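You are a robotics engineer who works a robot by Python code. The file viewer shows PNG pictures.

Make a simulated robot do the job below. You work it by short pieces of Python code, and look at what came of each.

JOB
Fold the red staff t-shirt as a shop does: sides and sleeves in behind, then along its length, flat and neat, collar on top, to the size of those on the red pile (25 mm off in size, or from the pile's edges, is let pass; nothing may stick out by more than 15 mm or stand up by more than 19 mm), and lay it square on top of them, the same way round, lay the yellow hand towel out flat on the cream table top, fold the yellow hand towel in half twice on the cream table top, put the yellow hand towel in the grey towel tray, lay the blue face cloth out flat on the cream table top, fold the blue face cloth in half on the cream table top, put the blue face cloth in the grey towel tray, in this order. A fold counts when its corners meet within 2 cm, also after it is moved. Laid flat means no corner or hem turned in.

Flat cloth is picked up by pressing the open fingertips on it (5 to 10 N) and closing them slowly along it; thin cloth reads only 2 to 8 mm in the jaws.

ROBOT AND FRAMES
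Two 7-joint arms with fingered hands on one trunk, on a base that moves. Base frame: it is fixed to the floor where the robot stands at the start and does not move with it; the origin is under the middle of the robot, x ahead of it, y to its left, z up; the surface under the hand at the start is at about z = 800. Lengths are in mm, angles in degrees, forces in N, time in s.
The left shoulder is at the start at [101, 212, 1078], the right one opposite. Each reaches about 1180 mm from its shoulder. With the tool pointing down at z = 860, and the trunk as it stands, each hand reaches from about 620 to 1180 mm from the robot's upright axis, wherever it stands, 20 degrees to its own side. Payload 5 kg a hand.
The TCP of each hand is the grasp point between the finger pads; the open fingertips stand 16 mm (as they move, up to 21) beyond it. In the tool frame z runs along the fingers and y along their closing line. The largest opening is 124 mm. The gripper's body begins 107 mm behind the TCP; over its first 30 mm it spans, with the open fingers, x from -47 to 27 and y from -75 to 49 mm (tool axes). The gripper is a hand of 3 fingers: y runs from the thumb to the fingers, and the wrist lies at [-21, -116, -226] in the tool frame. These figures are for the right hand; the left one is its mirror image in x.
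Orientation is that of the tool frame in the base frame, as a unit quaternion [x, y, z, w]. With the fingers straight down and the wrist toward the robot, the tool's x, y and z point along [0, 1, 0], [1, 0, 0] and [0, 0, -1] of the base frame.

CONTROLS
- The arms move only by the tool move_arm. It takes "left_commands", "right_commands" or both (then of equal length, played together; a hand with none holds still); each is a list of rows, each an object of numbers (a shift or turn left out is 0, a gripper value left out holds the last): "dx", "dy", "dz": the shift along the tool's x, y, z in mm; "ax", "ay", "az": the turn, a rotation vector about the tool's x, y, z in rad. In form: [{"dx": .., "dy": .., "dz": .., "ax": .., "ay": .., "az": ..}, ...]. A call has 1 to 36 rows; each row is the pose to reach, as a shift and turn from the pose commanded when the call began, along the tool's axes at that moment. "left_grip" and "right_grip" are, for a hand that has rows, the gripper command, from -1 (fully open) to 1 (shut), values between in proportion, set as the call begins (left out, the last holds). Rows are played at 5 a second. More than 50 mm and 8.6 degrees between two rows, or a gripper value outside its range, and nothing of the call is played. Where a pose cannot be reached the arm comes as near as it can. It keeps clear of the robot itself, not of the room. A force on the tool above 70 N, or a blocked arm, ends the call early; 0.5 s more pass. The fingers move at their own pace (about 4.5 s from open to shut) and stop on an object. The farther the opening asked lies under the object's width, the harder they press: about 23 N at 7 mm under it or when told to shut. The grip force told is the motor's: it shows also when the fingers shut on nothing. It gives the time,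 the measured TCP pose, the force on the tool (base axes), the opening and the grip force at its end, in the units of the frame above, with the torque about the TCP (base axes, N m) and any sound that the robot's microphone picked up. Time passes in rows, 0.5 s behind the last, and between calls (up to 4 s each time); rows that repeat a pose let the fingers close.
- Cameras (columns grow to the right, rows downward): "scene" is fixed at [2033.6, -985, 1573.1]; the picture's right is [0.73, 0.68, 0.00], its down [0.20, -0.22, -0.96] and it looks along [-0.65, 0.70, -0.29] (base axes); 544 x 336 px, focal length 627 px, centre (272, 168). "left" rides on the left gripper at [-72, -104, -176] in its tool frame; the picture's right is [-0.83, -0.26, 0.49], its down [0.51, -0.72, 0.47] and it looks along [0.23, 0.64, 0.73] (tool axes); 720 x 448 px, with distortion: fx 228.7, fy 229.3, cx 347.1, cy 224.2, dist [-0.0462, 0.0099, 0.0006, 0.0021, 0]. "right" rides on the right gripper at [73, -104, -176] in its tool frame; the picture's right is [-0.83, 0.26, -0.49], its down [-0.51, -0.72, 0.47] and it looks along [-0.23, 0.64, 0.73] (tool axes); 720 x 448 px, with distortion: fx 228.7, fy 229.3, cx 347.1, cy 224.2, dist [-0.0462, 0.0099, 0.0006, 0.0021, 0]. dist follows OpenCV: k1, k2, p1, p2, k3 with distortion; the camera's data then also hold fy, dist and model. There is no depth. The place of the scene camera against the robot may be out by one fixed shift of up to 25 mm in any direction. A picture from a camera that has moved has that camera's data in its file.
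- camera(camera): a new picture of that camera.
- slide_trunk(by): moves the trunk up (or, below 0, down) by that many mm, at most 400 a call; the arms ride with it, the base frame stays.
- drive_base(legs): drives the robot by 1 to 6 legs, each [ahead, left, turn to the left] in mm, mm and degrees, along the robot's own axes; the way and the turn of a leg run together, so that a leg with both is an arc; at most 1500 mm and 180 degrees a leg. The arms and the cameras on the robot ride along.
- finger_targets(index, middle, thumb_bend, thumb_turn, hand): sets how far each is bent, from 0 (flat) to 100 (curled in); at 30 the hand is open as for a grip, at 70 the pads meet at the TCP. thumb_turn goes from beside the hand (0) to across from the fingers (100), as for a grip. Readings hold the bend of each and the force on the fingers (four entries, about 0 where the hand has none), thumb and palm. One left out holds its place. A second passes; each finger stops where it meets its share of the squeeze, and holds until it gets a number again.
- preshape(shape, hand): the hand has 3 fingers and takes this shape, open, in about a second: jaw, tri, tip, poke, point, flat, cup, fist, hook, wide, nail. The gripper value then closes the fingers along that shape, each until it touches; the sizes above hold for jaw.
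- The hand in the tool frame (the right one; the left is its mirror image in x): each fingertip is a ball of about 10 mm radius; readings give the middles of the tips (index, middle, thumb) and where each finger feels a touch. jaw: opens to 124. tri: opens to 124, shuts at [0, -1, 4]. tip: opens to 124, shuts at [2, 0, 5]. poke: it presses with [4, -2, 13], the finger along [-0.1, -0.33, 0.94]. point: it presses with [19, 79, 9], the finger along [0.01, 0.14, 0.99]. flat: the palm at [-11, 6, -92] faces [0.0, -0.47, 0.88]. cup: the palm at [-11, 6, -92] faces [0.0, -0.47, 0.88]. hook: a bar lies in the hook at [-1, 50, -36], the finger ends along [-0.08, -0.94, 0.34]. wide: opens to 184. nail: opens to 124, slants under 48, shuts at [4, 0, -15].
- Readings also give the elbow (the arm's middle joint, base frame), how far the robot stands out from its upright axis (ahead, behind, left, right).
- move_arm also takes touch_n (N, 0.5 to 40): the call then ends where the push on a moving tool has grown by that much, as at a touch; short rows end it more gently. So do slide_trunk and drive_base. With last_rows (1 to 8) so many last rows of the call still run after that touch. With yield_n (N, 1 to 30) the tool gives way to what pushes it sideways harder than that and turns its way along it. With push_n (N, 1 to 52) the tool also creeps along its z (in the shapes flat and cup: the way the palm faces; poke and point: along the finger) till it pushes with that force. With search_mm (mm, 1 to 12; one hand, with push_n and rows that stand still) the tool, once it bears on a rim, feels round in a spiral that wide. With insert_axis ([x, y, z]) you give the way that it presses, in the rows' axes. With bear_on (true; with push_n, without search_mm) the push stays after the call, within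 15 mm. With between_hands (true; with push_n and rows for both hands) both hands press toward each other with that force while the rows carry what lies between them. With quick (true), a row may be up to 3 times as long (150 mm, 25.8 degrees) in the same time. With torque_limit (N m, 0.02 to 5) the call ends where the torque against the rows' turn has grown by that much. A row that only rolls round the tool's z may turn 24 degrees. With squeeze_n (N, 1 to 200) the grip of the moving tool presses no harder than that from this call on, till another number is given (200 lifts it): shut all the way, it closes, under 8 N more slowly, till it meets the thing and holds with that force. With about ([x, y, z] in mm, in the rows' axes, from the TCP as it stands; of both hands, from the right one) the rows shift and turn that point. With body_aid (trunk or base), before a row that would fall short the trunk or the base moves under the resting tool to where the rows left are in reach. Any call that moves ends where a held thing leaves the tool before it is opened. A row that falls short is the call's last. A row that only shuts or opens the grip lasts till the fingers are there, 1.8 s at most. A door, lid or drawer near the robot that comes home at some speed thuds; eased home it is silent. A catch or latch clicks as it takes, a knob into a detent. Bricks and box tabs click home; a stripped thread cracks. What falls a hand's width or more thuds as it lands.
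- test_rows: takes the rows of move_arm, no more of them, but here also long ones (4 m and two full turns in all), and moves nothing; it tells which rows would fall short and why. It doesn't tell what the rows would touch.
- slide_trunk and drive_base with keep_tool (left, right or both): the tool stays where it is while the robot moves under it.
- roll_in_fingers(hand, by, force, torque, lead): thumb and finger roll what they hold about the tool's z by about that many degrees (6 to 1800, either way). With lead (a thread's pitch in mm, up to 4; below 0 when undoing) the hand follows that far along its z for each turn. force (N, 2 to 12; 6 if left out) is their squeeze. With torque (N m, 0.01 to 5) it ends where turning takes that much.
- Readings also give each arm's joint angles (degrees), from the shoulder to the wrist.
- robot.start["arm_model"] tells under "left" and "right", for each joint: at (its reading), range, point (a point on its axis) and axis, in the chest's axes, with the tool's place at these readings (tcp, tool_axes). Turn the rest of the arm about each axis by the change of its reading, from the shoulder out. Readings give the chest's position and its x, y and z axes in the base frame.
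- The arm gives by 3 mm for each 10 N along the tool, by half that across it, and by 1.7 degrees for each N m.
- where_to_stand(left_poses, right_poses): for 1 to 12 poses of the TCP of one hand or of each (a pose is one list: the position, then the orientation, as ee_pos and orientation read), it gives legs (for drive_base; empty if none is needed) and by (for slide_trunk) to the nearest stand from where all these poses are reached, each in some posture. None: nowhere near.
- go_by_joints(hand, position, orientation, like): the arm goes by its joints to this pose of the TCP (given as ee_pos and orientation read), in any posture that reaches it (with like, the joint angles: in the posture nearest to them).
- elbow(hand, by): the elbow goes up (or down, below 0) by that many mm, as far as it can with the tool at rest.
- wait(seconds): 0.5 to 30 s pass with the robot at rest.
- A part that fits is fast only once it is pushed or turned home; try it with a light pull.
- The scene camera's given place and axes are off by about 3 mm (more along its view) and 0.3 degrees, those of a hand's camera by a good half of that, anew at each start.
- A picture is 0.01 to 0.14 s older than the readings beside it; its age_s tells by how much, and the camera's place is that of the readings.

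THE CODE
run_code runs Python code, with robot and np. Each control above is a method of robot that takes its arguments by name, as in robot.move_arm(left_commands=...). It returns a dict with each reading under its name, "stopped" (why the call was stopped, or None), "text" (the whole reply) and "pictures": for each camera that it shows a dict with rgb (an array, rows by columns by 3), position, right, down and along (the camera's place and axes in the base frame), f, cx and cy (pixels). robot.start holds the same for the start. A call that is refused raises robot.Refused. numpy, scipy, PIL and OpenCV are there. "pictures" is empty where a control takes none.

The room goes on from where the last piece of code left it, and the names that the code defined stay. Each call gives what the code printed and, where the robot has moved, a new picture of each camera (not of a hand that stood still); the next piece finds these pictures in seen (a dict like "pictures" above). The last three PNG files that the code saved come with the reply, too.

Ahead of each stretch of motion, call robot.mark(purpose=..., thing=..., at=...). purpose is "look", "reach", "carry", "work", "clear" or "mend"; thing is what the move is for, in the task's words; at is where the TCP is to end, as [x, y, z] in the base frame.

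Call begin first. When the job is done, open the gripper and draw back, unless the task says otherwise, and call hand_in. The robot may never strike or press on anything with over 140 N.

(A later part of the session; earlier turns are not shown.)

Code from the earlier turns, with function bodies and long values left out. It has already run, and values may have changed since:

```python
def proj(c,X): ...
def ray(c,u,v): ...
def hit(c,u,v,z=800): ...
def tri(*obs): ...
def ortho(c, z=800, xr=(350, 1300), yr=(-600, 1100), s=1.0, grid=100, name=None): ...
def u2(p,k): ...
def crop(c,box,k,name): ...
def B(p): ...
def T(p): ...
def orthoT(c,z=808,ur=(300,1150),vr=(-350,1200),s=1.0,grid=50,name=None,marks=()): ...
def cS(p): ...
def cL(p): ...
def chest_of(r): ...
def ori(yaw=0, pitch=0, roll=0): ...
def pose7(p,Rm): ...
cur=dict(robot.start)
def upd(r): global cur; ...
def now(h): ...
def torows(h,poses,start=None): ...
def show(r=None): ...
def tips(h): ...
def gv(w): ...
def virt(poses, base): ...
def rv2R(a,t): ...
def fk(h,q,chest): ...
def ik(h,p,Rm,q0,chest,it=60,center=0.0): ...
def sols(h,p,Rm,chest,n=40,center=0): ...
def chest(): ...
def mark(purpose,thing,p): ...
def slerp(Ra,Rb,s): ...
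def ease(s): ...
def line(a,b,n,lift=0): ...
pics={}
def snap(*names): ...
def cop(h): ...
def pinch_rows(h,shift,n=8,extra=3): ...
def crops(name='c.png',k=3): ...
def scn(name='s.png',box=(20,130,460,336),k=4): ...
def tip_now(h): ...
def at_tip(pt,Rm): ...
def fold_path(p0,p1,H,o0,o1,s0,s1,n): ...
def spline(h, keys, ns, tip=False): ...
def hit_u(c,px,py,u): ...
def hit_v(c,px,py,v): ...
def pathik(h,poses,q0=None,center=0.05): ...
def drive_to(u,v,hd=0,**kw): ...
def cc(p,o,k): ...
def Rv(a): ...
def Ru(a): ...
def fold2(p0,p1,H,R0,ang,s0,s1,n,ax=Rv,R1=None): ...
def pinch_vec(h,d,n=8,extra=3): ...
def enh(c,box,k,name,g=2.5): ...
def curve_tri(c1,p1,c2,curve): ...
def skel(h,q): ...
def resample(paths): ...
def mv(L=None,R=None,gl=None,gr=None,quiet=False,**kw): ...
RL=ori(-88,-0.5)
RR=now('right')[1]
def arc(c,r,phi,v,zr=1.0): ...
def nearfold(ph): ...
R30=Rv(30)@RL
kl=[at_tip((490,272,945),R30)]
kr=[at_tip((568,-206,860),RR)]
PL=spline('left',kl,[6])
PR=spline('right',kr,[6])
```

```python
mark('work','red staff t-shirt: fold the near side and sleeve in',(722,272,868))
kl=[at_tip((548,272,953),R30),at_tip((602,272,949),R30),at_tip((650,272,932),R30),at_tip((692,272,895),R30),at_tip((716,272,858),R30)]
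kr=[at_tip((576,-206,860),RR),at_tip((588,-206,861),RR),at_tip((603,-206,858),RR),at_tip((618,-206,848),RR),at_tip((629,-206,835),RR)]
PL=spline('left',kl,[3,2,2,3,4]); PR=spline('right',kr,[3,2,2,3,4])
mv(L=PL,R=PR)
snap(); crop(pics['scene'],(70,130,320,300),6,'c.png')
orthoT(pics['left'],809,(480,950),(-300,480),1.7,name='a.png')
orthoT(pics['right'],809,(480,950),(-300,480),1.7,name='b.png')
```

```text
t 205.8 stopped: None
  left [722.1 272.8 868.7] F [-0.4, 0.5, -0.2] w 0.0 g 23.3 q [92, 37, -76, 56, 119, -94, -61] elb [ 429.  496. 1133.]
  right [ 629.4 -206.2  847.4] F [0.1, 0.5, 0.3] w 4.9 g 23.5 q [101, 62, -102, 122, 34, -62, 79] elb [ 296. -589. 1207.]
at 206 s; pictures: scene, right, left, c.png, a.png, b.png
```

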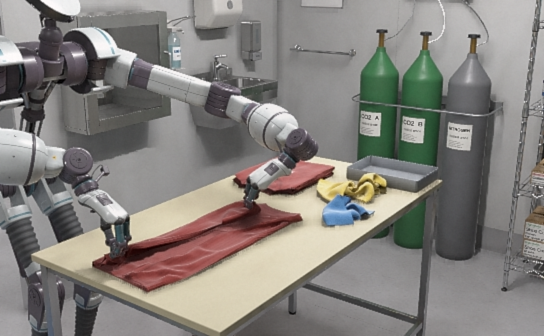

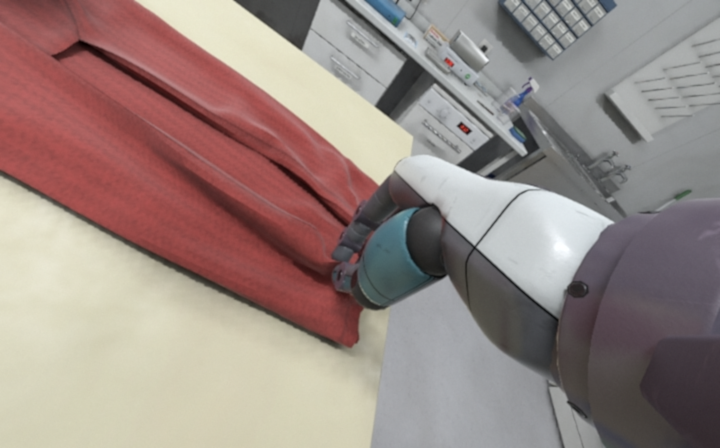

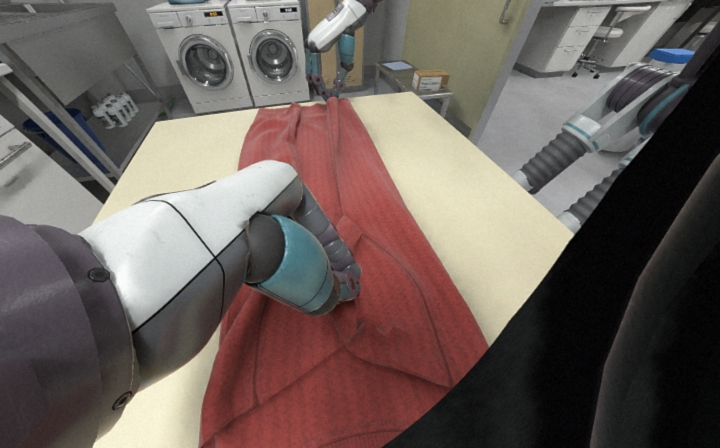

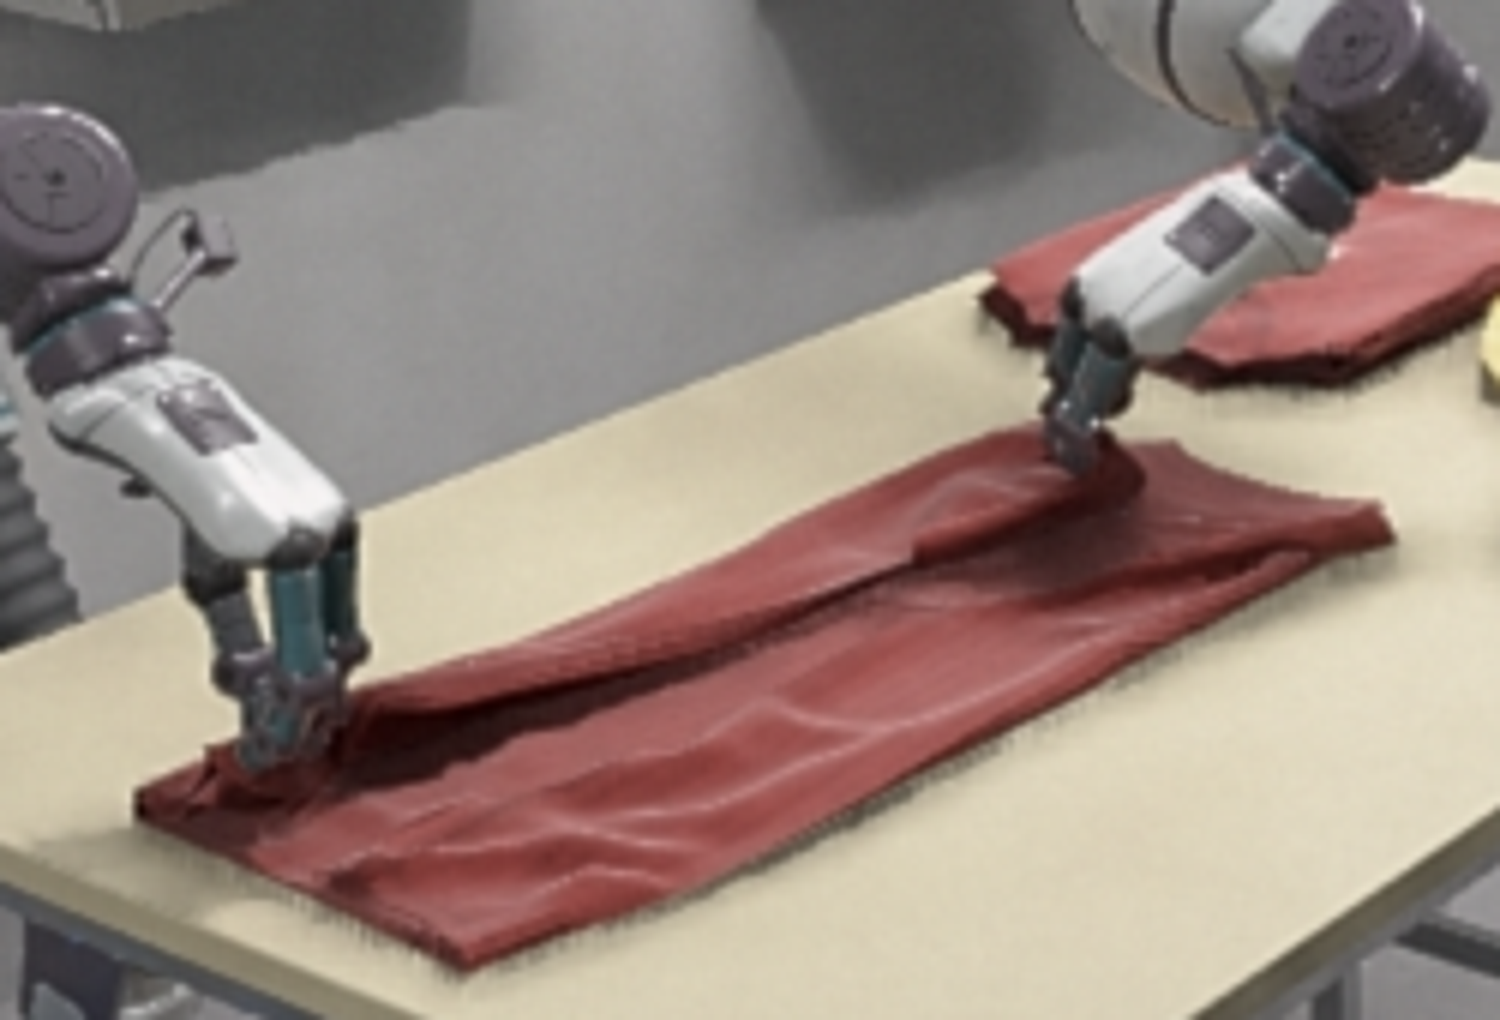

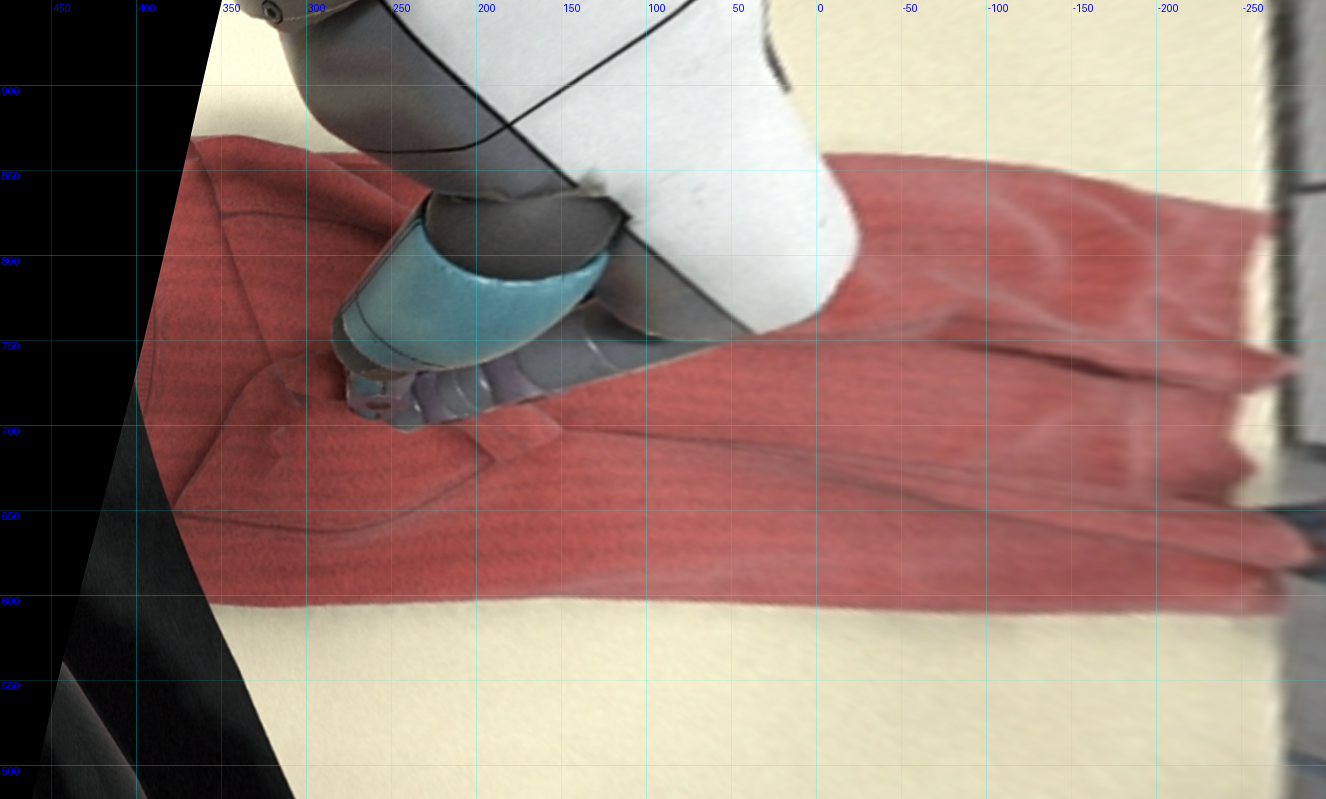

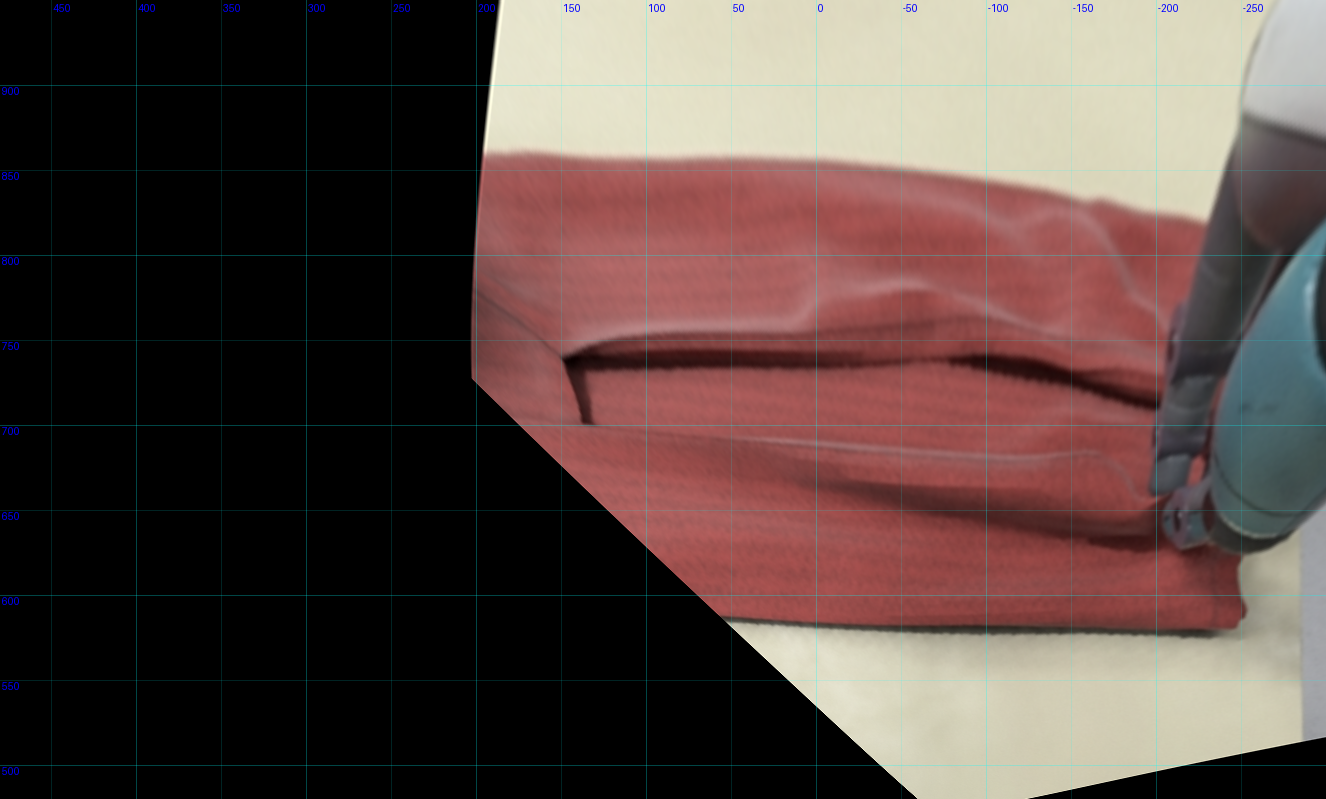

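```python
PL=spline('left',[at_tip((734,268,836),R30)],[4]); PR=spline('right',[at_tip((637,-206,823),RR)],[4])
mv(L=PL,R=PR,quiet=True)
mark('clear','red staff t-shirt',(745,268,875))
PL=spline('left',[at_tip((738,268,835),R30),at_tip((746,268,838),R30),at_tip((750,268,885),Rv(15)@RL)],[4,2,3])
PR=spline('right',[at_tip((643,-206,823),RR),at_tip((650,-206,826),RR),at_tip((652,-206,870),RR)],[4,2,3])
mv(L=PL,R=PR,gl=gv(26),gr=gv(30))
snap(); crop(pics['scene'],(70,130,320,300),6,'c.png')
orthoT(pics['left'],809,(480,950),(-300,480),1.7,name='a.png')
orthoT(pics['right'],809,(480,950),(-300,480),1.7,name='b.png')
```

```text
t 210.0 stopped: None
  left [753.1 267.6 896.9] F [-0.2, 0.1, 0.0] w 25.8 g 0.1 q [94, 41, -74, 66, 114, -83, -64] elb [ 412.  529. 1150.]
  right [ 652.2 -206.   882.4] F [0.0, 0.2, 0.3] w 30.8 g 0.0 q [104, 61, -101, 121, 39, -62, 76] elb [ 304. -586. 1223.]
at 210 s; pictures: scene, right, left, c.png, a.png, b.png
```

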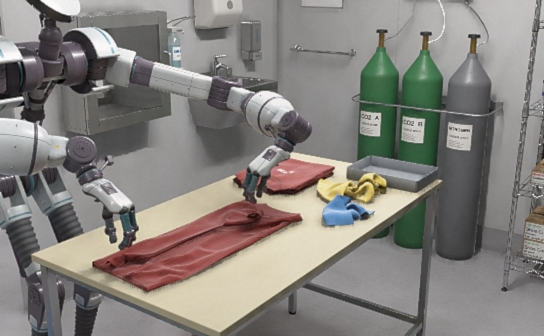

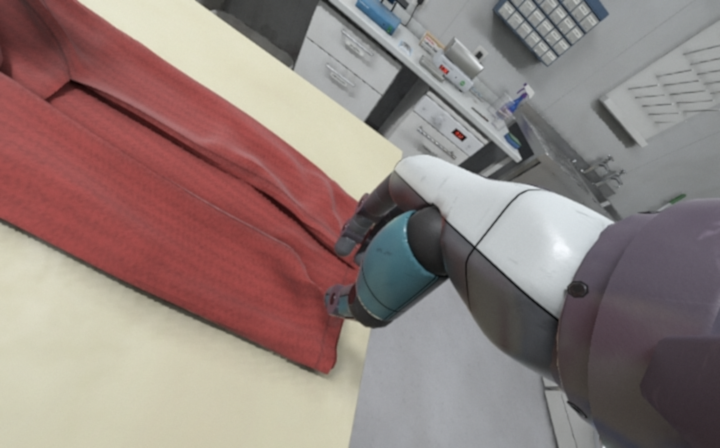

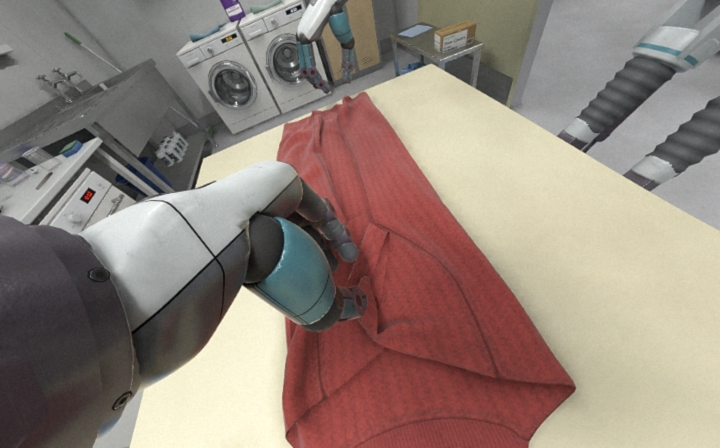

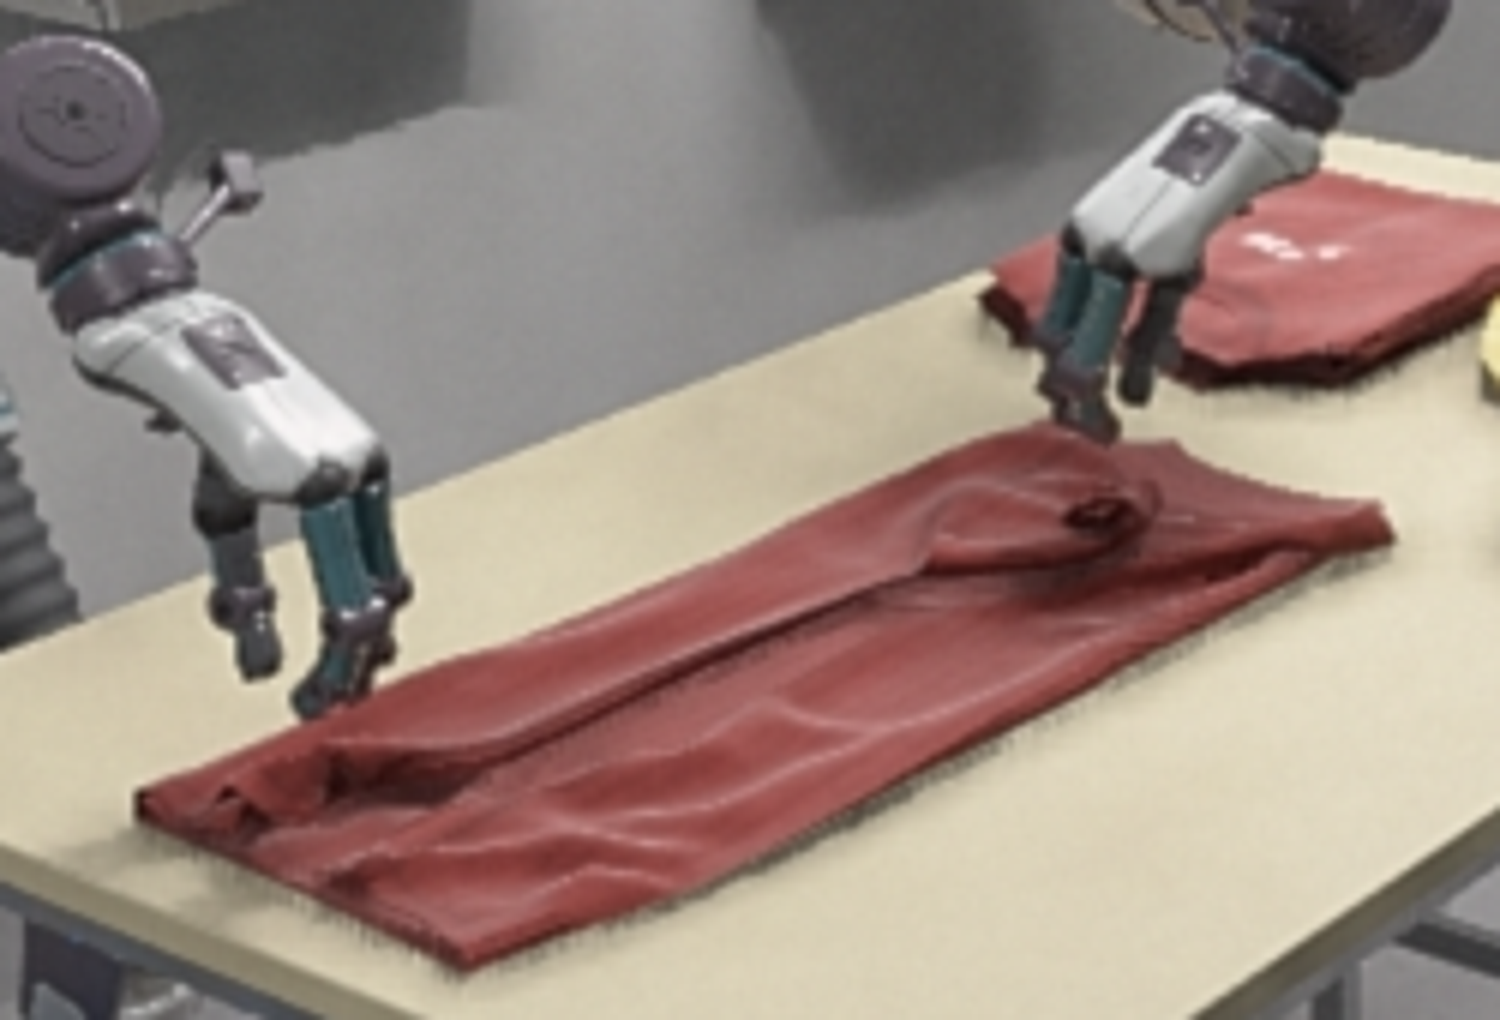

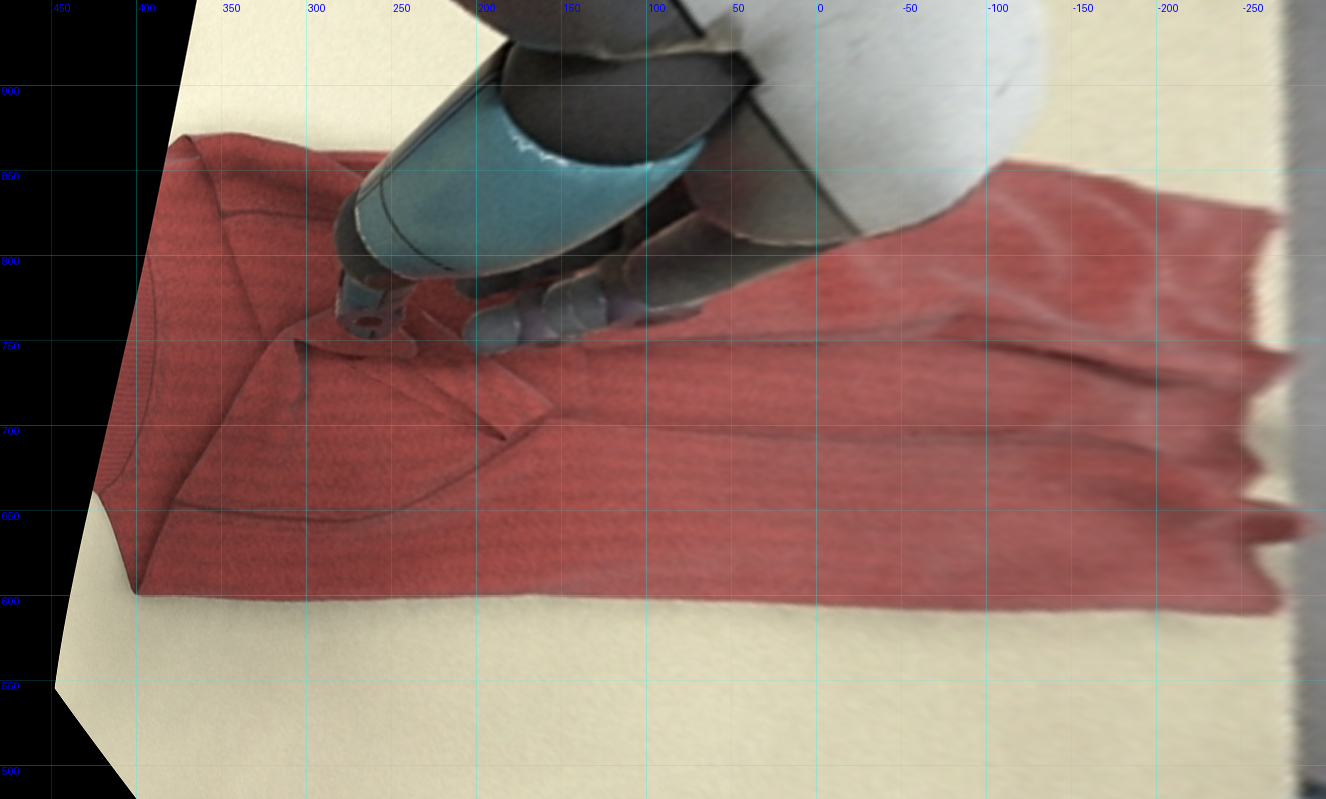

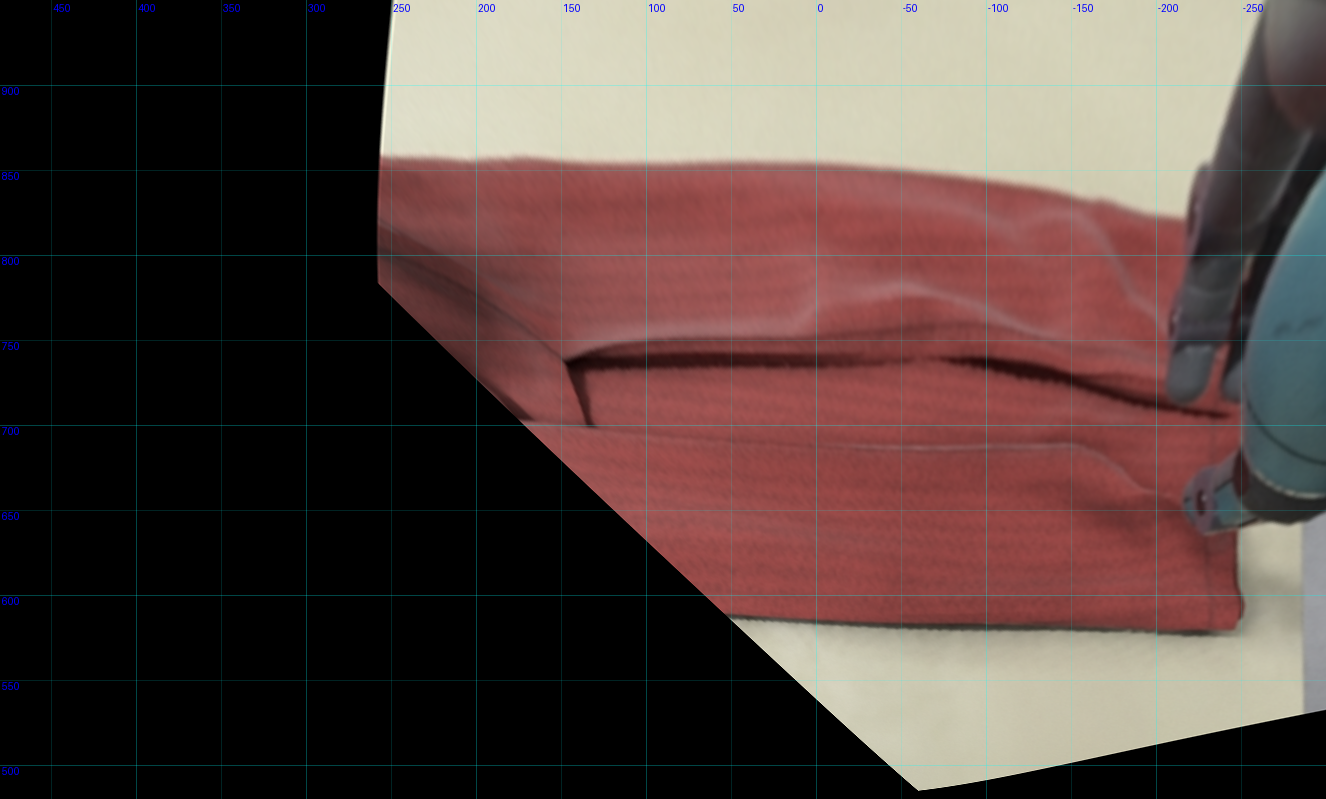

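```python
show(); snap(); S2=dict(pics)
crop(pics['left'],(320,200,480,400),6,'a.png')
crop(pics['scene'],(200,185,310,240),12,'b.png')
crop(pics['scene'],(85,235,185,295),12,'c.png')
```

```text
t 210.0 stopped: None
  left [753.1 267.6 896.9] F [-0.2, 0.1, 0.0] w 25.8 g 0.1 q [94, 41, -74, 66, 114, -83, -64] elb [ 412.  529. 1150.]
  right [ 652.2 -206.   882.4] F [0.0, 0.2, 0.3] w 30.8 g 0.0 q [104, 61, -101, 121, 39, -62, 76] elb [ 304. -586. 1223.]
at 210 s; pictures: a.png, b.png, c.png
```

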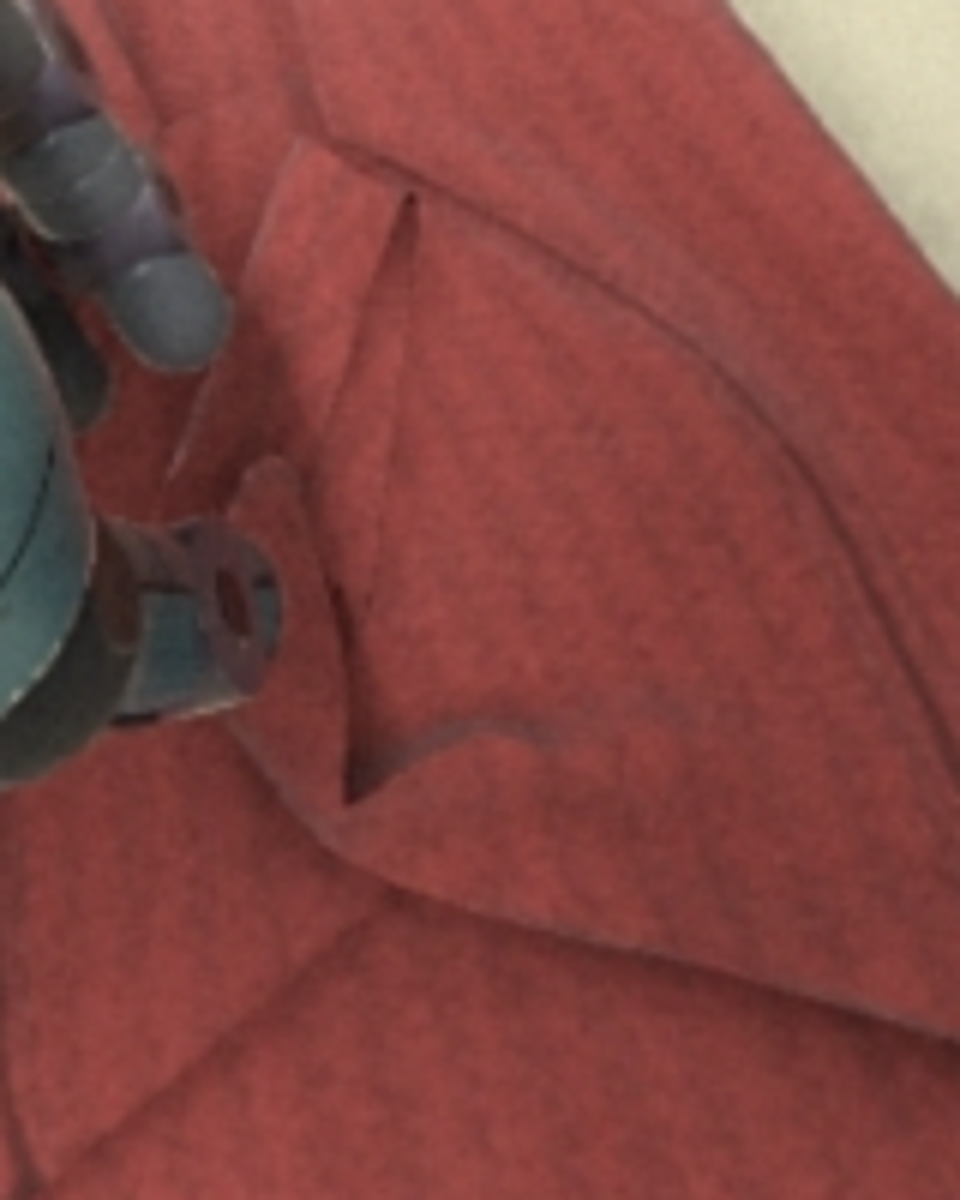

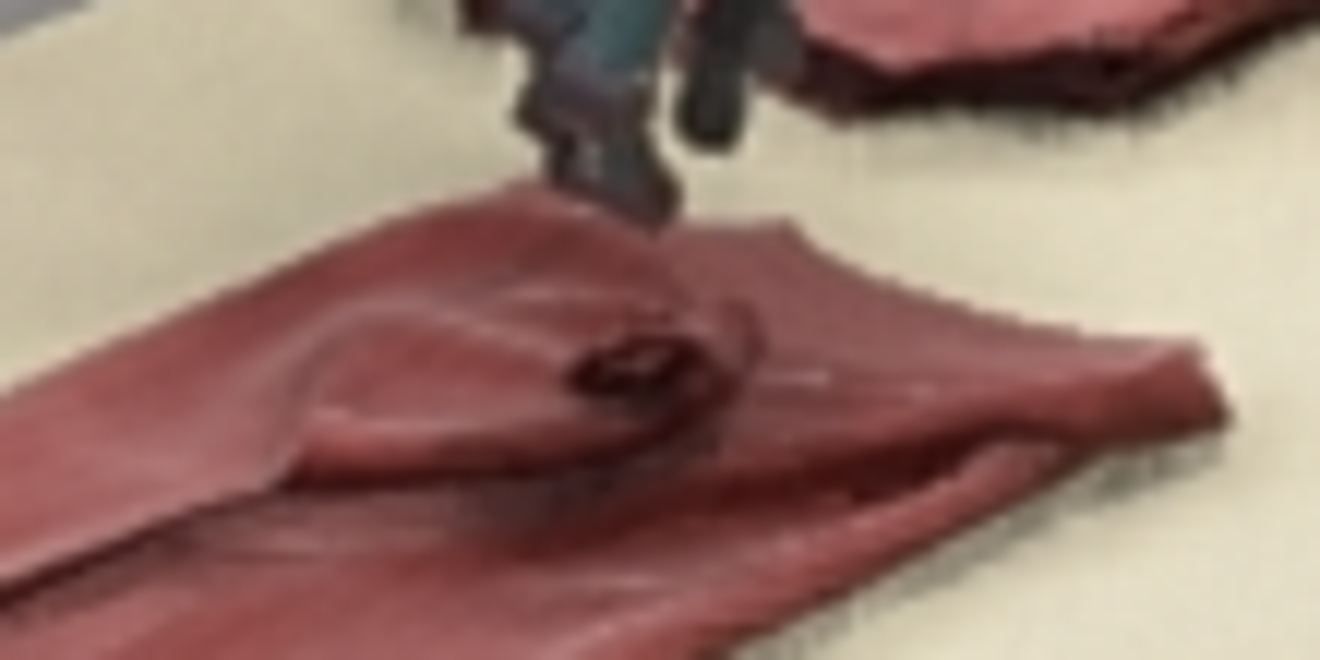

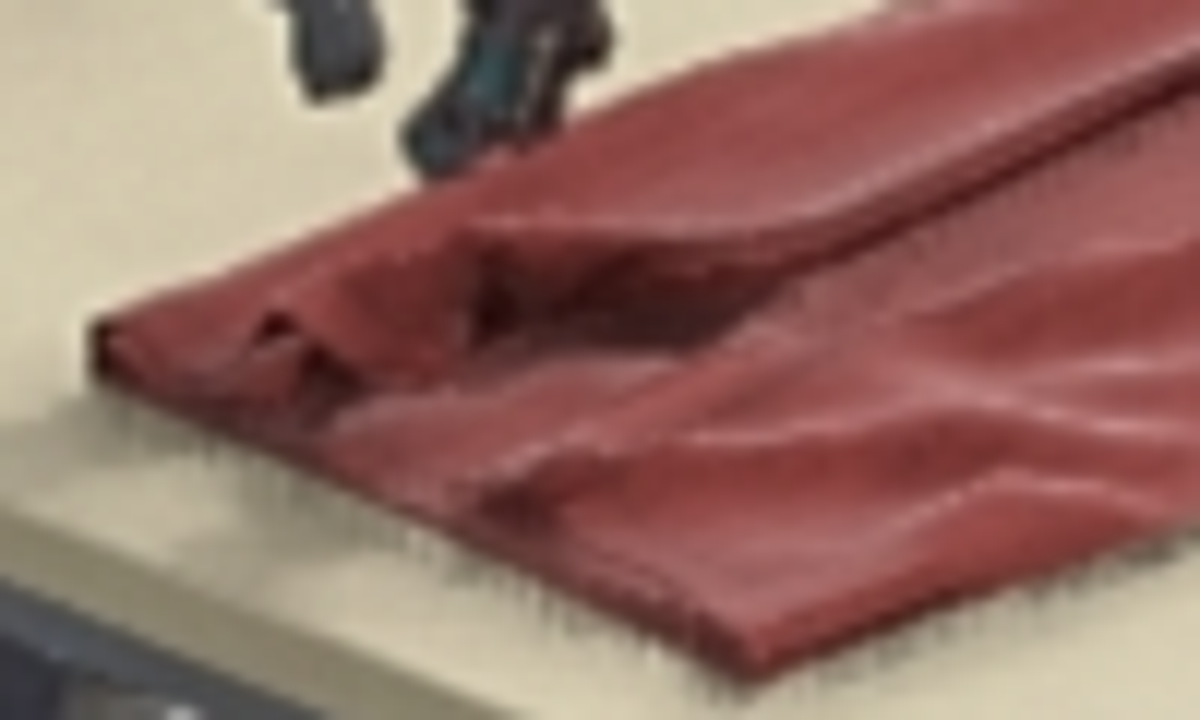

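```python
sc=pics['scene']; L=pics['left']
for nm,pl,ps in [('tip',(275,465),(570,375)),('kink',(345,810),(745,310)),('lowcorner',(412,195),(320,410)),('foldstart',(300,140),(290,470))]:
    X,e=tri((L,*cc(pl,(320,200),6)),(sc,*cc(ps,(200,185),12))); print(nm,T(X).round(0),e)
for nm,pl,ps in [('near shoulder corner',(576,388),cc((520,183),(200,185),12)),('near collar tip',(528,420),cc((785,222),(200,185),12))]:
    X,e=tri((L,*pl),(sc,*ps)); print(nm,T(X).round(0),e)
crop(pics['right'],(250,180,400,400),5,'a.png')
crop(pics['left'],(270,80,400,170),9,'b.png')
```

```text
tip [737. 245. 833.] [np.float64(5.7), np.float64(5.7)]
kink [745. 311. 834.] [np.float64(4.5), np.float64(4.5)]
lowcorner [691. 194. 829.] [np.float64(3.9), np.float64(3.9)]
foldstart [708. 164. 825.] [np.float64(5.8), np.float64(5.8)]
near shoulder corner [598. 399. 812.] [np.float64(5.1), np.float64(5.1)]
near collar tip [661. 416. 812.] [np.float64(11.4), np.float64(11.4)]
at 210 s; pictures: a.png, b.png
```

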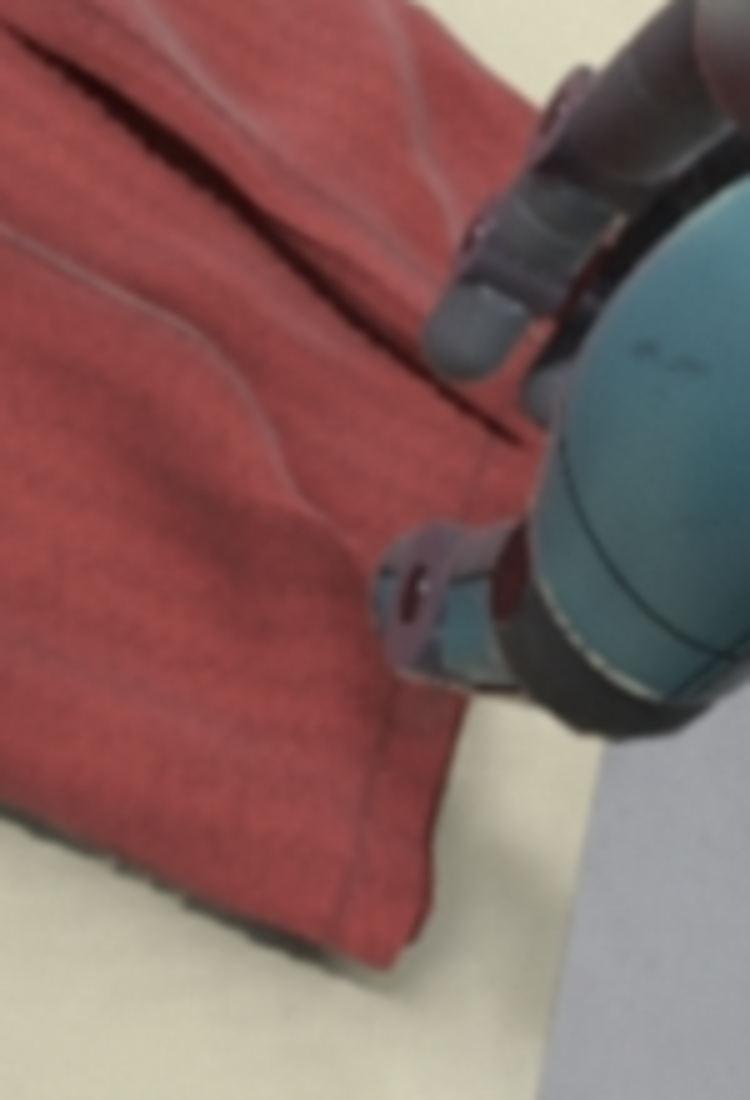

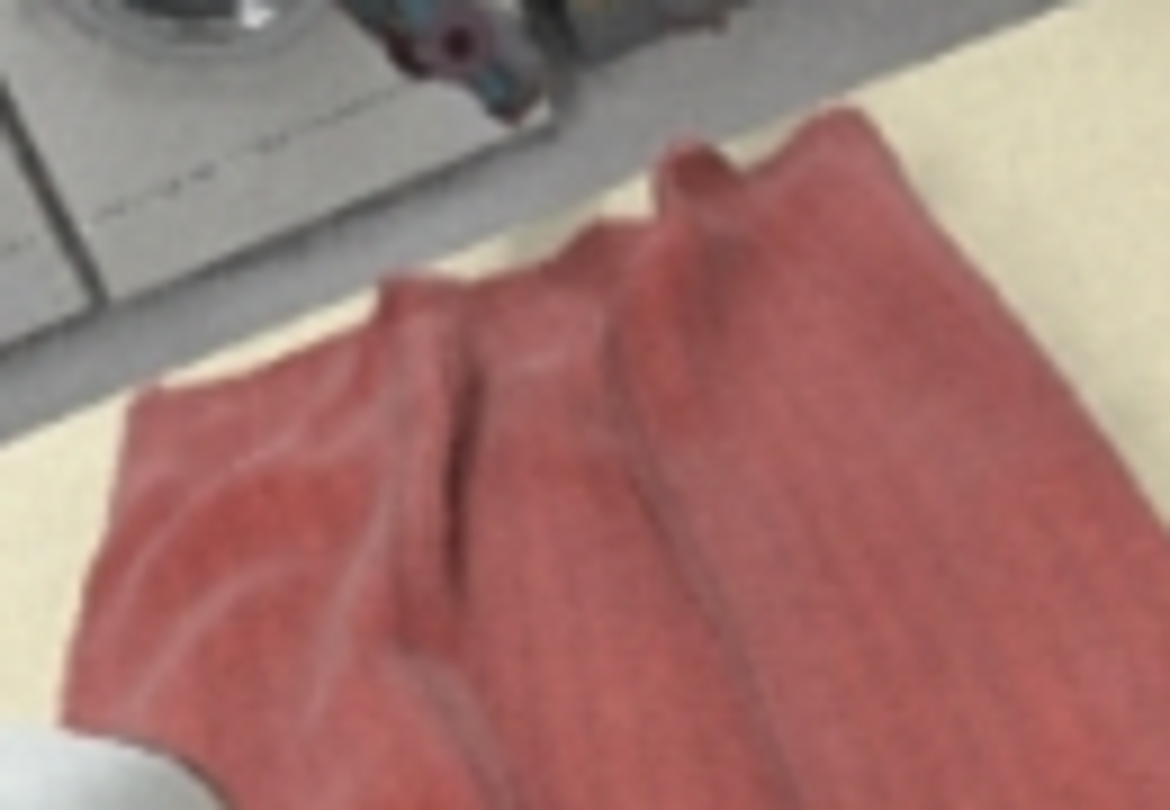

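```python
R5=Rv(3)@RL
kl=[((690,245,875),R5),((660,240,845),R5),((664,240,836),R5),((740,235,835),R5),((812,226,834),R5),((822,222,880),R5)]
PLs=spline('left',kl,[3,2,1,5,5,3])
print(pathik('left',PLs)[::4])
for yw in (90,75,60):
    Pr=spline('right',[((622,-215,870),ori(yw)),((622,-215,820),ori(yw)),((630,70,1100),Ru(-20)@ori(yw)),((640,375,845),Ru(-40)@ori(yw))],[8,3,10,10])
    print(yw); 
    for x in pathik('right',Pr)[7::3]: print('  ',x)
Pl=spline('left',[((775,-215,870),ori(-90)),((775,-215,820),ori(-90)),((795,70,1100),Ru(-20)@ori(-90)),((820,375,845),Ru(-40)@ori(-90))],[8,3,10,10])
for x in pathik('left',Pl)[7::3]: print('L ',x)
print(T((Ru(-40)@ori(-90))[:,2]))
print({k:v['range'] for k,v in enumerate(robot.start['arm_model']['left']['joints'])} if 'joints' in robot.start['arm_model']['left'] else robot.start['arm_model']['left'].keys())
print([ (k,cur[k]) for k in cur if 'stand' in k or 'out' in k])
```

```text
[([92, 44, -72, 73, 112, -80, -62], np.float64(0.0), [395.0, 545.0, 1143.0]), ([81, 53, -68, 94, 102, -66, -57], np.float64(0.0), [322.0, 599.0, 1111.0]), ([80, 47, -64, 85, 100, -70, -60], np.float64(0.0), [348.0, 567.0, 1092.0]), ([83, 39, -62, 71, 100, -74, -66], np.float64(0.0), [394.0, 515.0, 1085.0]), ([86, 33, -61, 61, 99, -78, -69], np.float64(0.0), [425.0, 476.0, 1092.0])]
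90
   ([89, 61, -78, 101, 108, -60, -61], np.float64(0.0), [288.0, -585.0, 1167.0])
   ([81, 59, -73, 99, 104, -60, -63], np.float64(0.0), [284.0, -575.0, 1130.0])
   ([84, 56, -70, 104, 98, -65, -51], np.float64(0.0), [307.0, -562.0, 1135.0])
   ([97, 46, -71, 108, 94, -76, -31], np.float64(0.0), [392.0, -503.0, 1177.0])
   ([110, 31, -77, 102, 95, -84, -19], np.float64(0.0), [475.0, -400.0, 1253.0])
   ([115, 17, -84, 93, 94, -84, -14], np.float64(0.0), [515.0, -290.0, 1282.0])
   ([111, -1, -92, 76, 89, -83, -13], np.float64(0.0), [525.0, -139.0, 1247.0])
   ([103, -19, -95, 51, 81, -84, -20], np.float64(0.0), [480.0, 3.0, 1183.0])
75
   ([89, 64, -81, 106, 101, -51, -43], np.float64(0.0), [268.0, -599.0, 1177.0])
   ([81, 62, -76, 103, 98, -50, -46], np.float64(0.0), [266.0, -590.0, 1142.0])
   ([84, 59, -72, 109, 91, -57, -33], np.float64(0.0), [290.0, -577.0, 1146.0])
   ([96, 48, -72, 113, 85, -72, -14], np.float64(0.0), [379.0, -517.0, 1180.0])
   ([110, 32, -77, 107, 86, -82, -2], np.float64(0.0), [469.0, -412.0, 1254.0])
   ([115, 18, -85, 98, 85, -82, 3], np.float64(0.0), [513.0, -300.0, 1287.0])
   ([112, 0, -93, 82, 80, -82, 5], np.float64(0.0), [526.0, -149.0, 1254.0])
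   ([103, -17, -96, 58, 73, -82, -1], np.float64(0.0), [487.0, -13.0, 1186.0])
60
   ([90, 66, -83, 111, 88, -44, -21], np.float64(0.0), [253.0, -608.0, 1186.0])
   ([82, 64, -79, 108, 85, -42, -23], np.float64(0.0), [252.0, -600.0, 1153.0])
   ([85, 61, -74, 113, 78, -52, -12], np.float64(0.0), [277.0, -588.0, 1154.0])
   ([96, 49, -72, 117, 74, -71, 5], np.float64(0.0), [372.0, -525.0, 1182.0])
   ([111, 33, -78, 112, 77, -82, 15], np.float64(0.0), [467.0, -416.0, 1258.0])
   ([117, 18, -87, 103, 77, -83, 21], np.float64(0.0), [512.0, -302.0, 1296.0])
   ([113, 0, -95, 85, 72, -83, 22], np.float64(0.0), [526.0, -148.0, 1264.0])
   ([104, -16, -98, 63, 65, -84, 16], np.float64(0.0), [490.0, -16.0, 1190.0])
L  ([92, 3, -73, 58, 88, -63, -44], np.float64(0.0), [497.0, 228.0, 1104.0])
L  ([89, 1, -72, 54, 86, -61, -48], np.float64(0.0), [486.0, 216.0, 1078.0])
L  ([89, 8, -68, 63, 88, -64, -46], np.float64(0.0), [489.0, 272.0, 1087.0])
L  ([91, 19, -60, 74, 96, -70, -46], np.float64(0.0), [482.0, 369.0, 1112.0])
L  ([92, 28, -50, 77, 105, -76, -51], np.float64(0.0), [459.0, 441.0, 1128.0])
L  ([86, 34, -42, 74, 112, -80, -61], np.float64(0.0), [424.0, 483.0, 1100.0])
L  ([77, 35, -34, 59, 116, -88, -80], np.float64(0.0), [391.0, 496.0, 1056.0])
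L  ([82, 29, -30, 26, 114, -101, -102], np.float64(0.0), [426.0, 456.0, 1070.0])
[-5.03852062e-18 -6.42787610e-01 -7.66044443e-01]
dict_keys(['at', 'range', 'point', 'axis', 'slides', 'tcp', 'tool_axes'])
[('stands out', [900.0, 260.0, 590.0, 700.0]), ("left joints allow a turn about the tool's z of", [100.0, -240.0]), ("right joints allow a turn about the tool's z of", [110.0, -230.0])]
at 210 s; pictures: none, as the robot has not moved
```

```python
mark('work','red staff t-shirt: smooth the near cuff',(812,226,834))
PRs=spline('right',[((622,-212,885),ori(90,-0.5))],[len(PLs)])
mv(L=PLs,R=PRs,gl=gv(56),gr=gv(26))
snap(); crop(pics['scene'],(70,130,320,300),6,'c.png')
orthoT(pics['left'],809,(480,950),(-300,480),1.7,name='a.png')
orthoT(pics['right'],809,(480,950),(-300,480),1.7,name='b.png')
```

```text
t 214.3 stopped: None
  left [822.4 222.4 879.5] F [-0.1, -0.4, -0.3] w 52.4 g 0.0 q [94, 35, -72, 62, 108, -74, -68] elb [ 438.  488. 1140.]
  right [ 621.5 -212.3  884.8] F [0.1, 0.1, 0.4] w 27.0 g 0.0 q [109, 61, -103, 103, 117, -52, -64] elb [ 307. -586. 1241.]
at 214 s; pictures: scene, right, left, c.png, a.png, b.png
```

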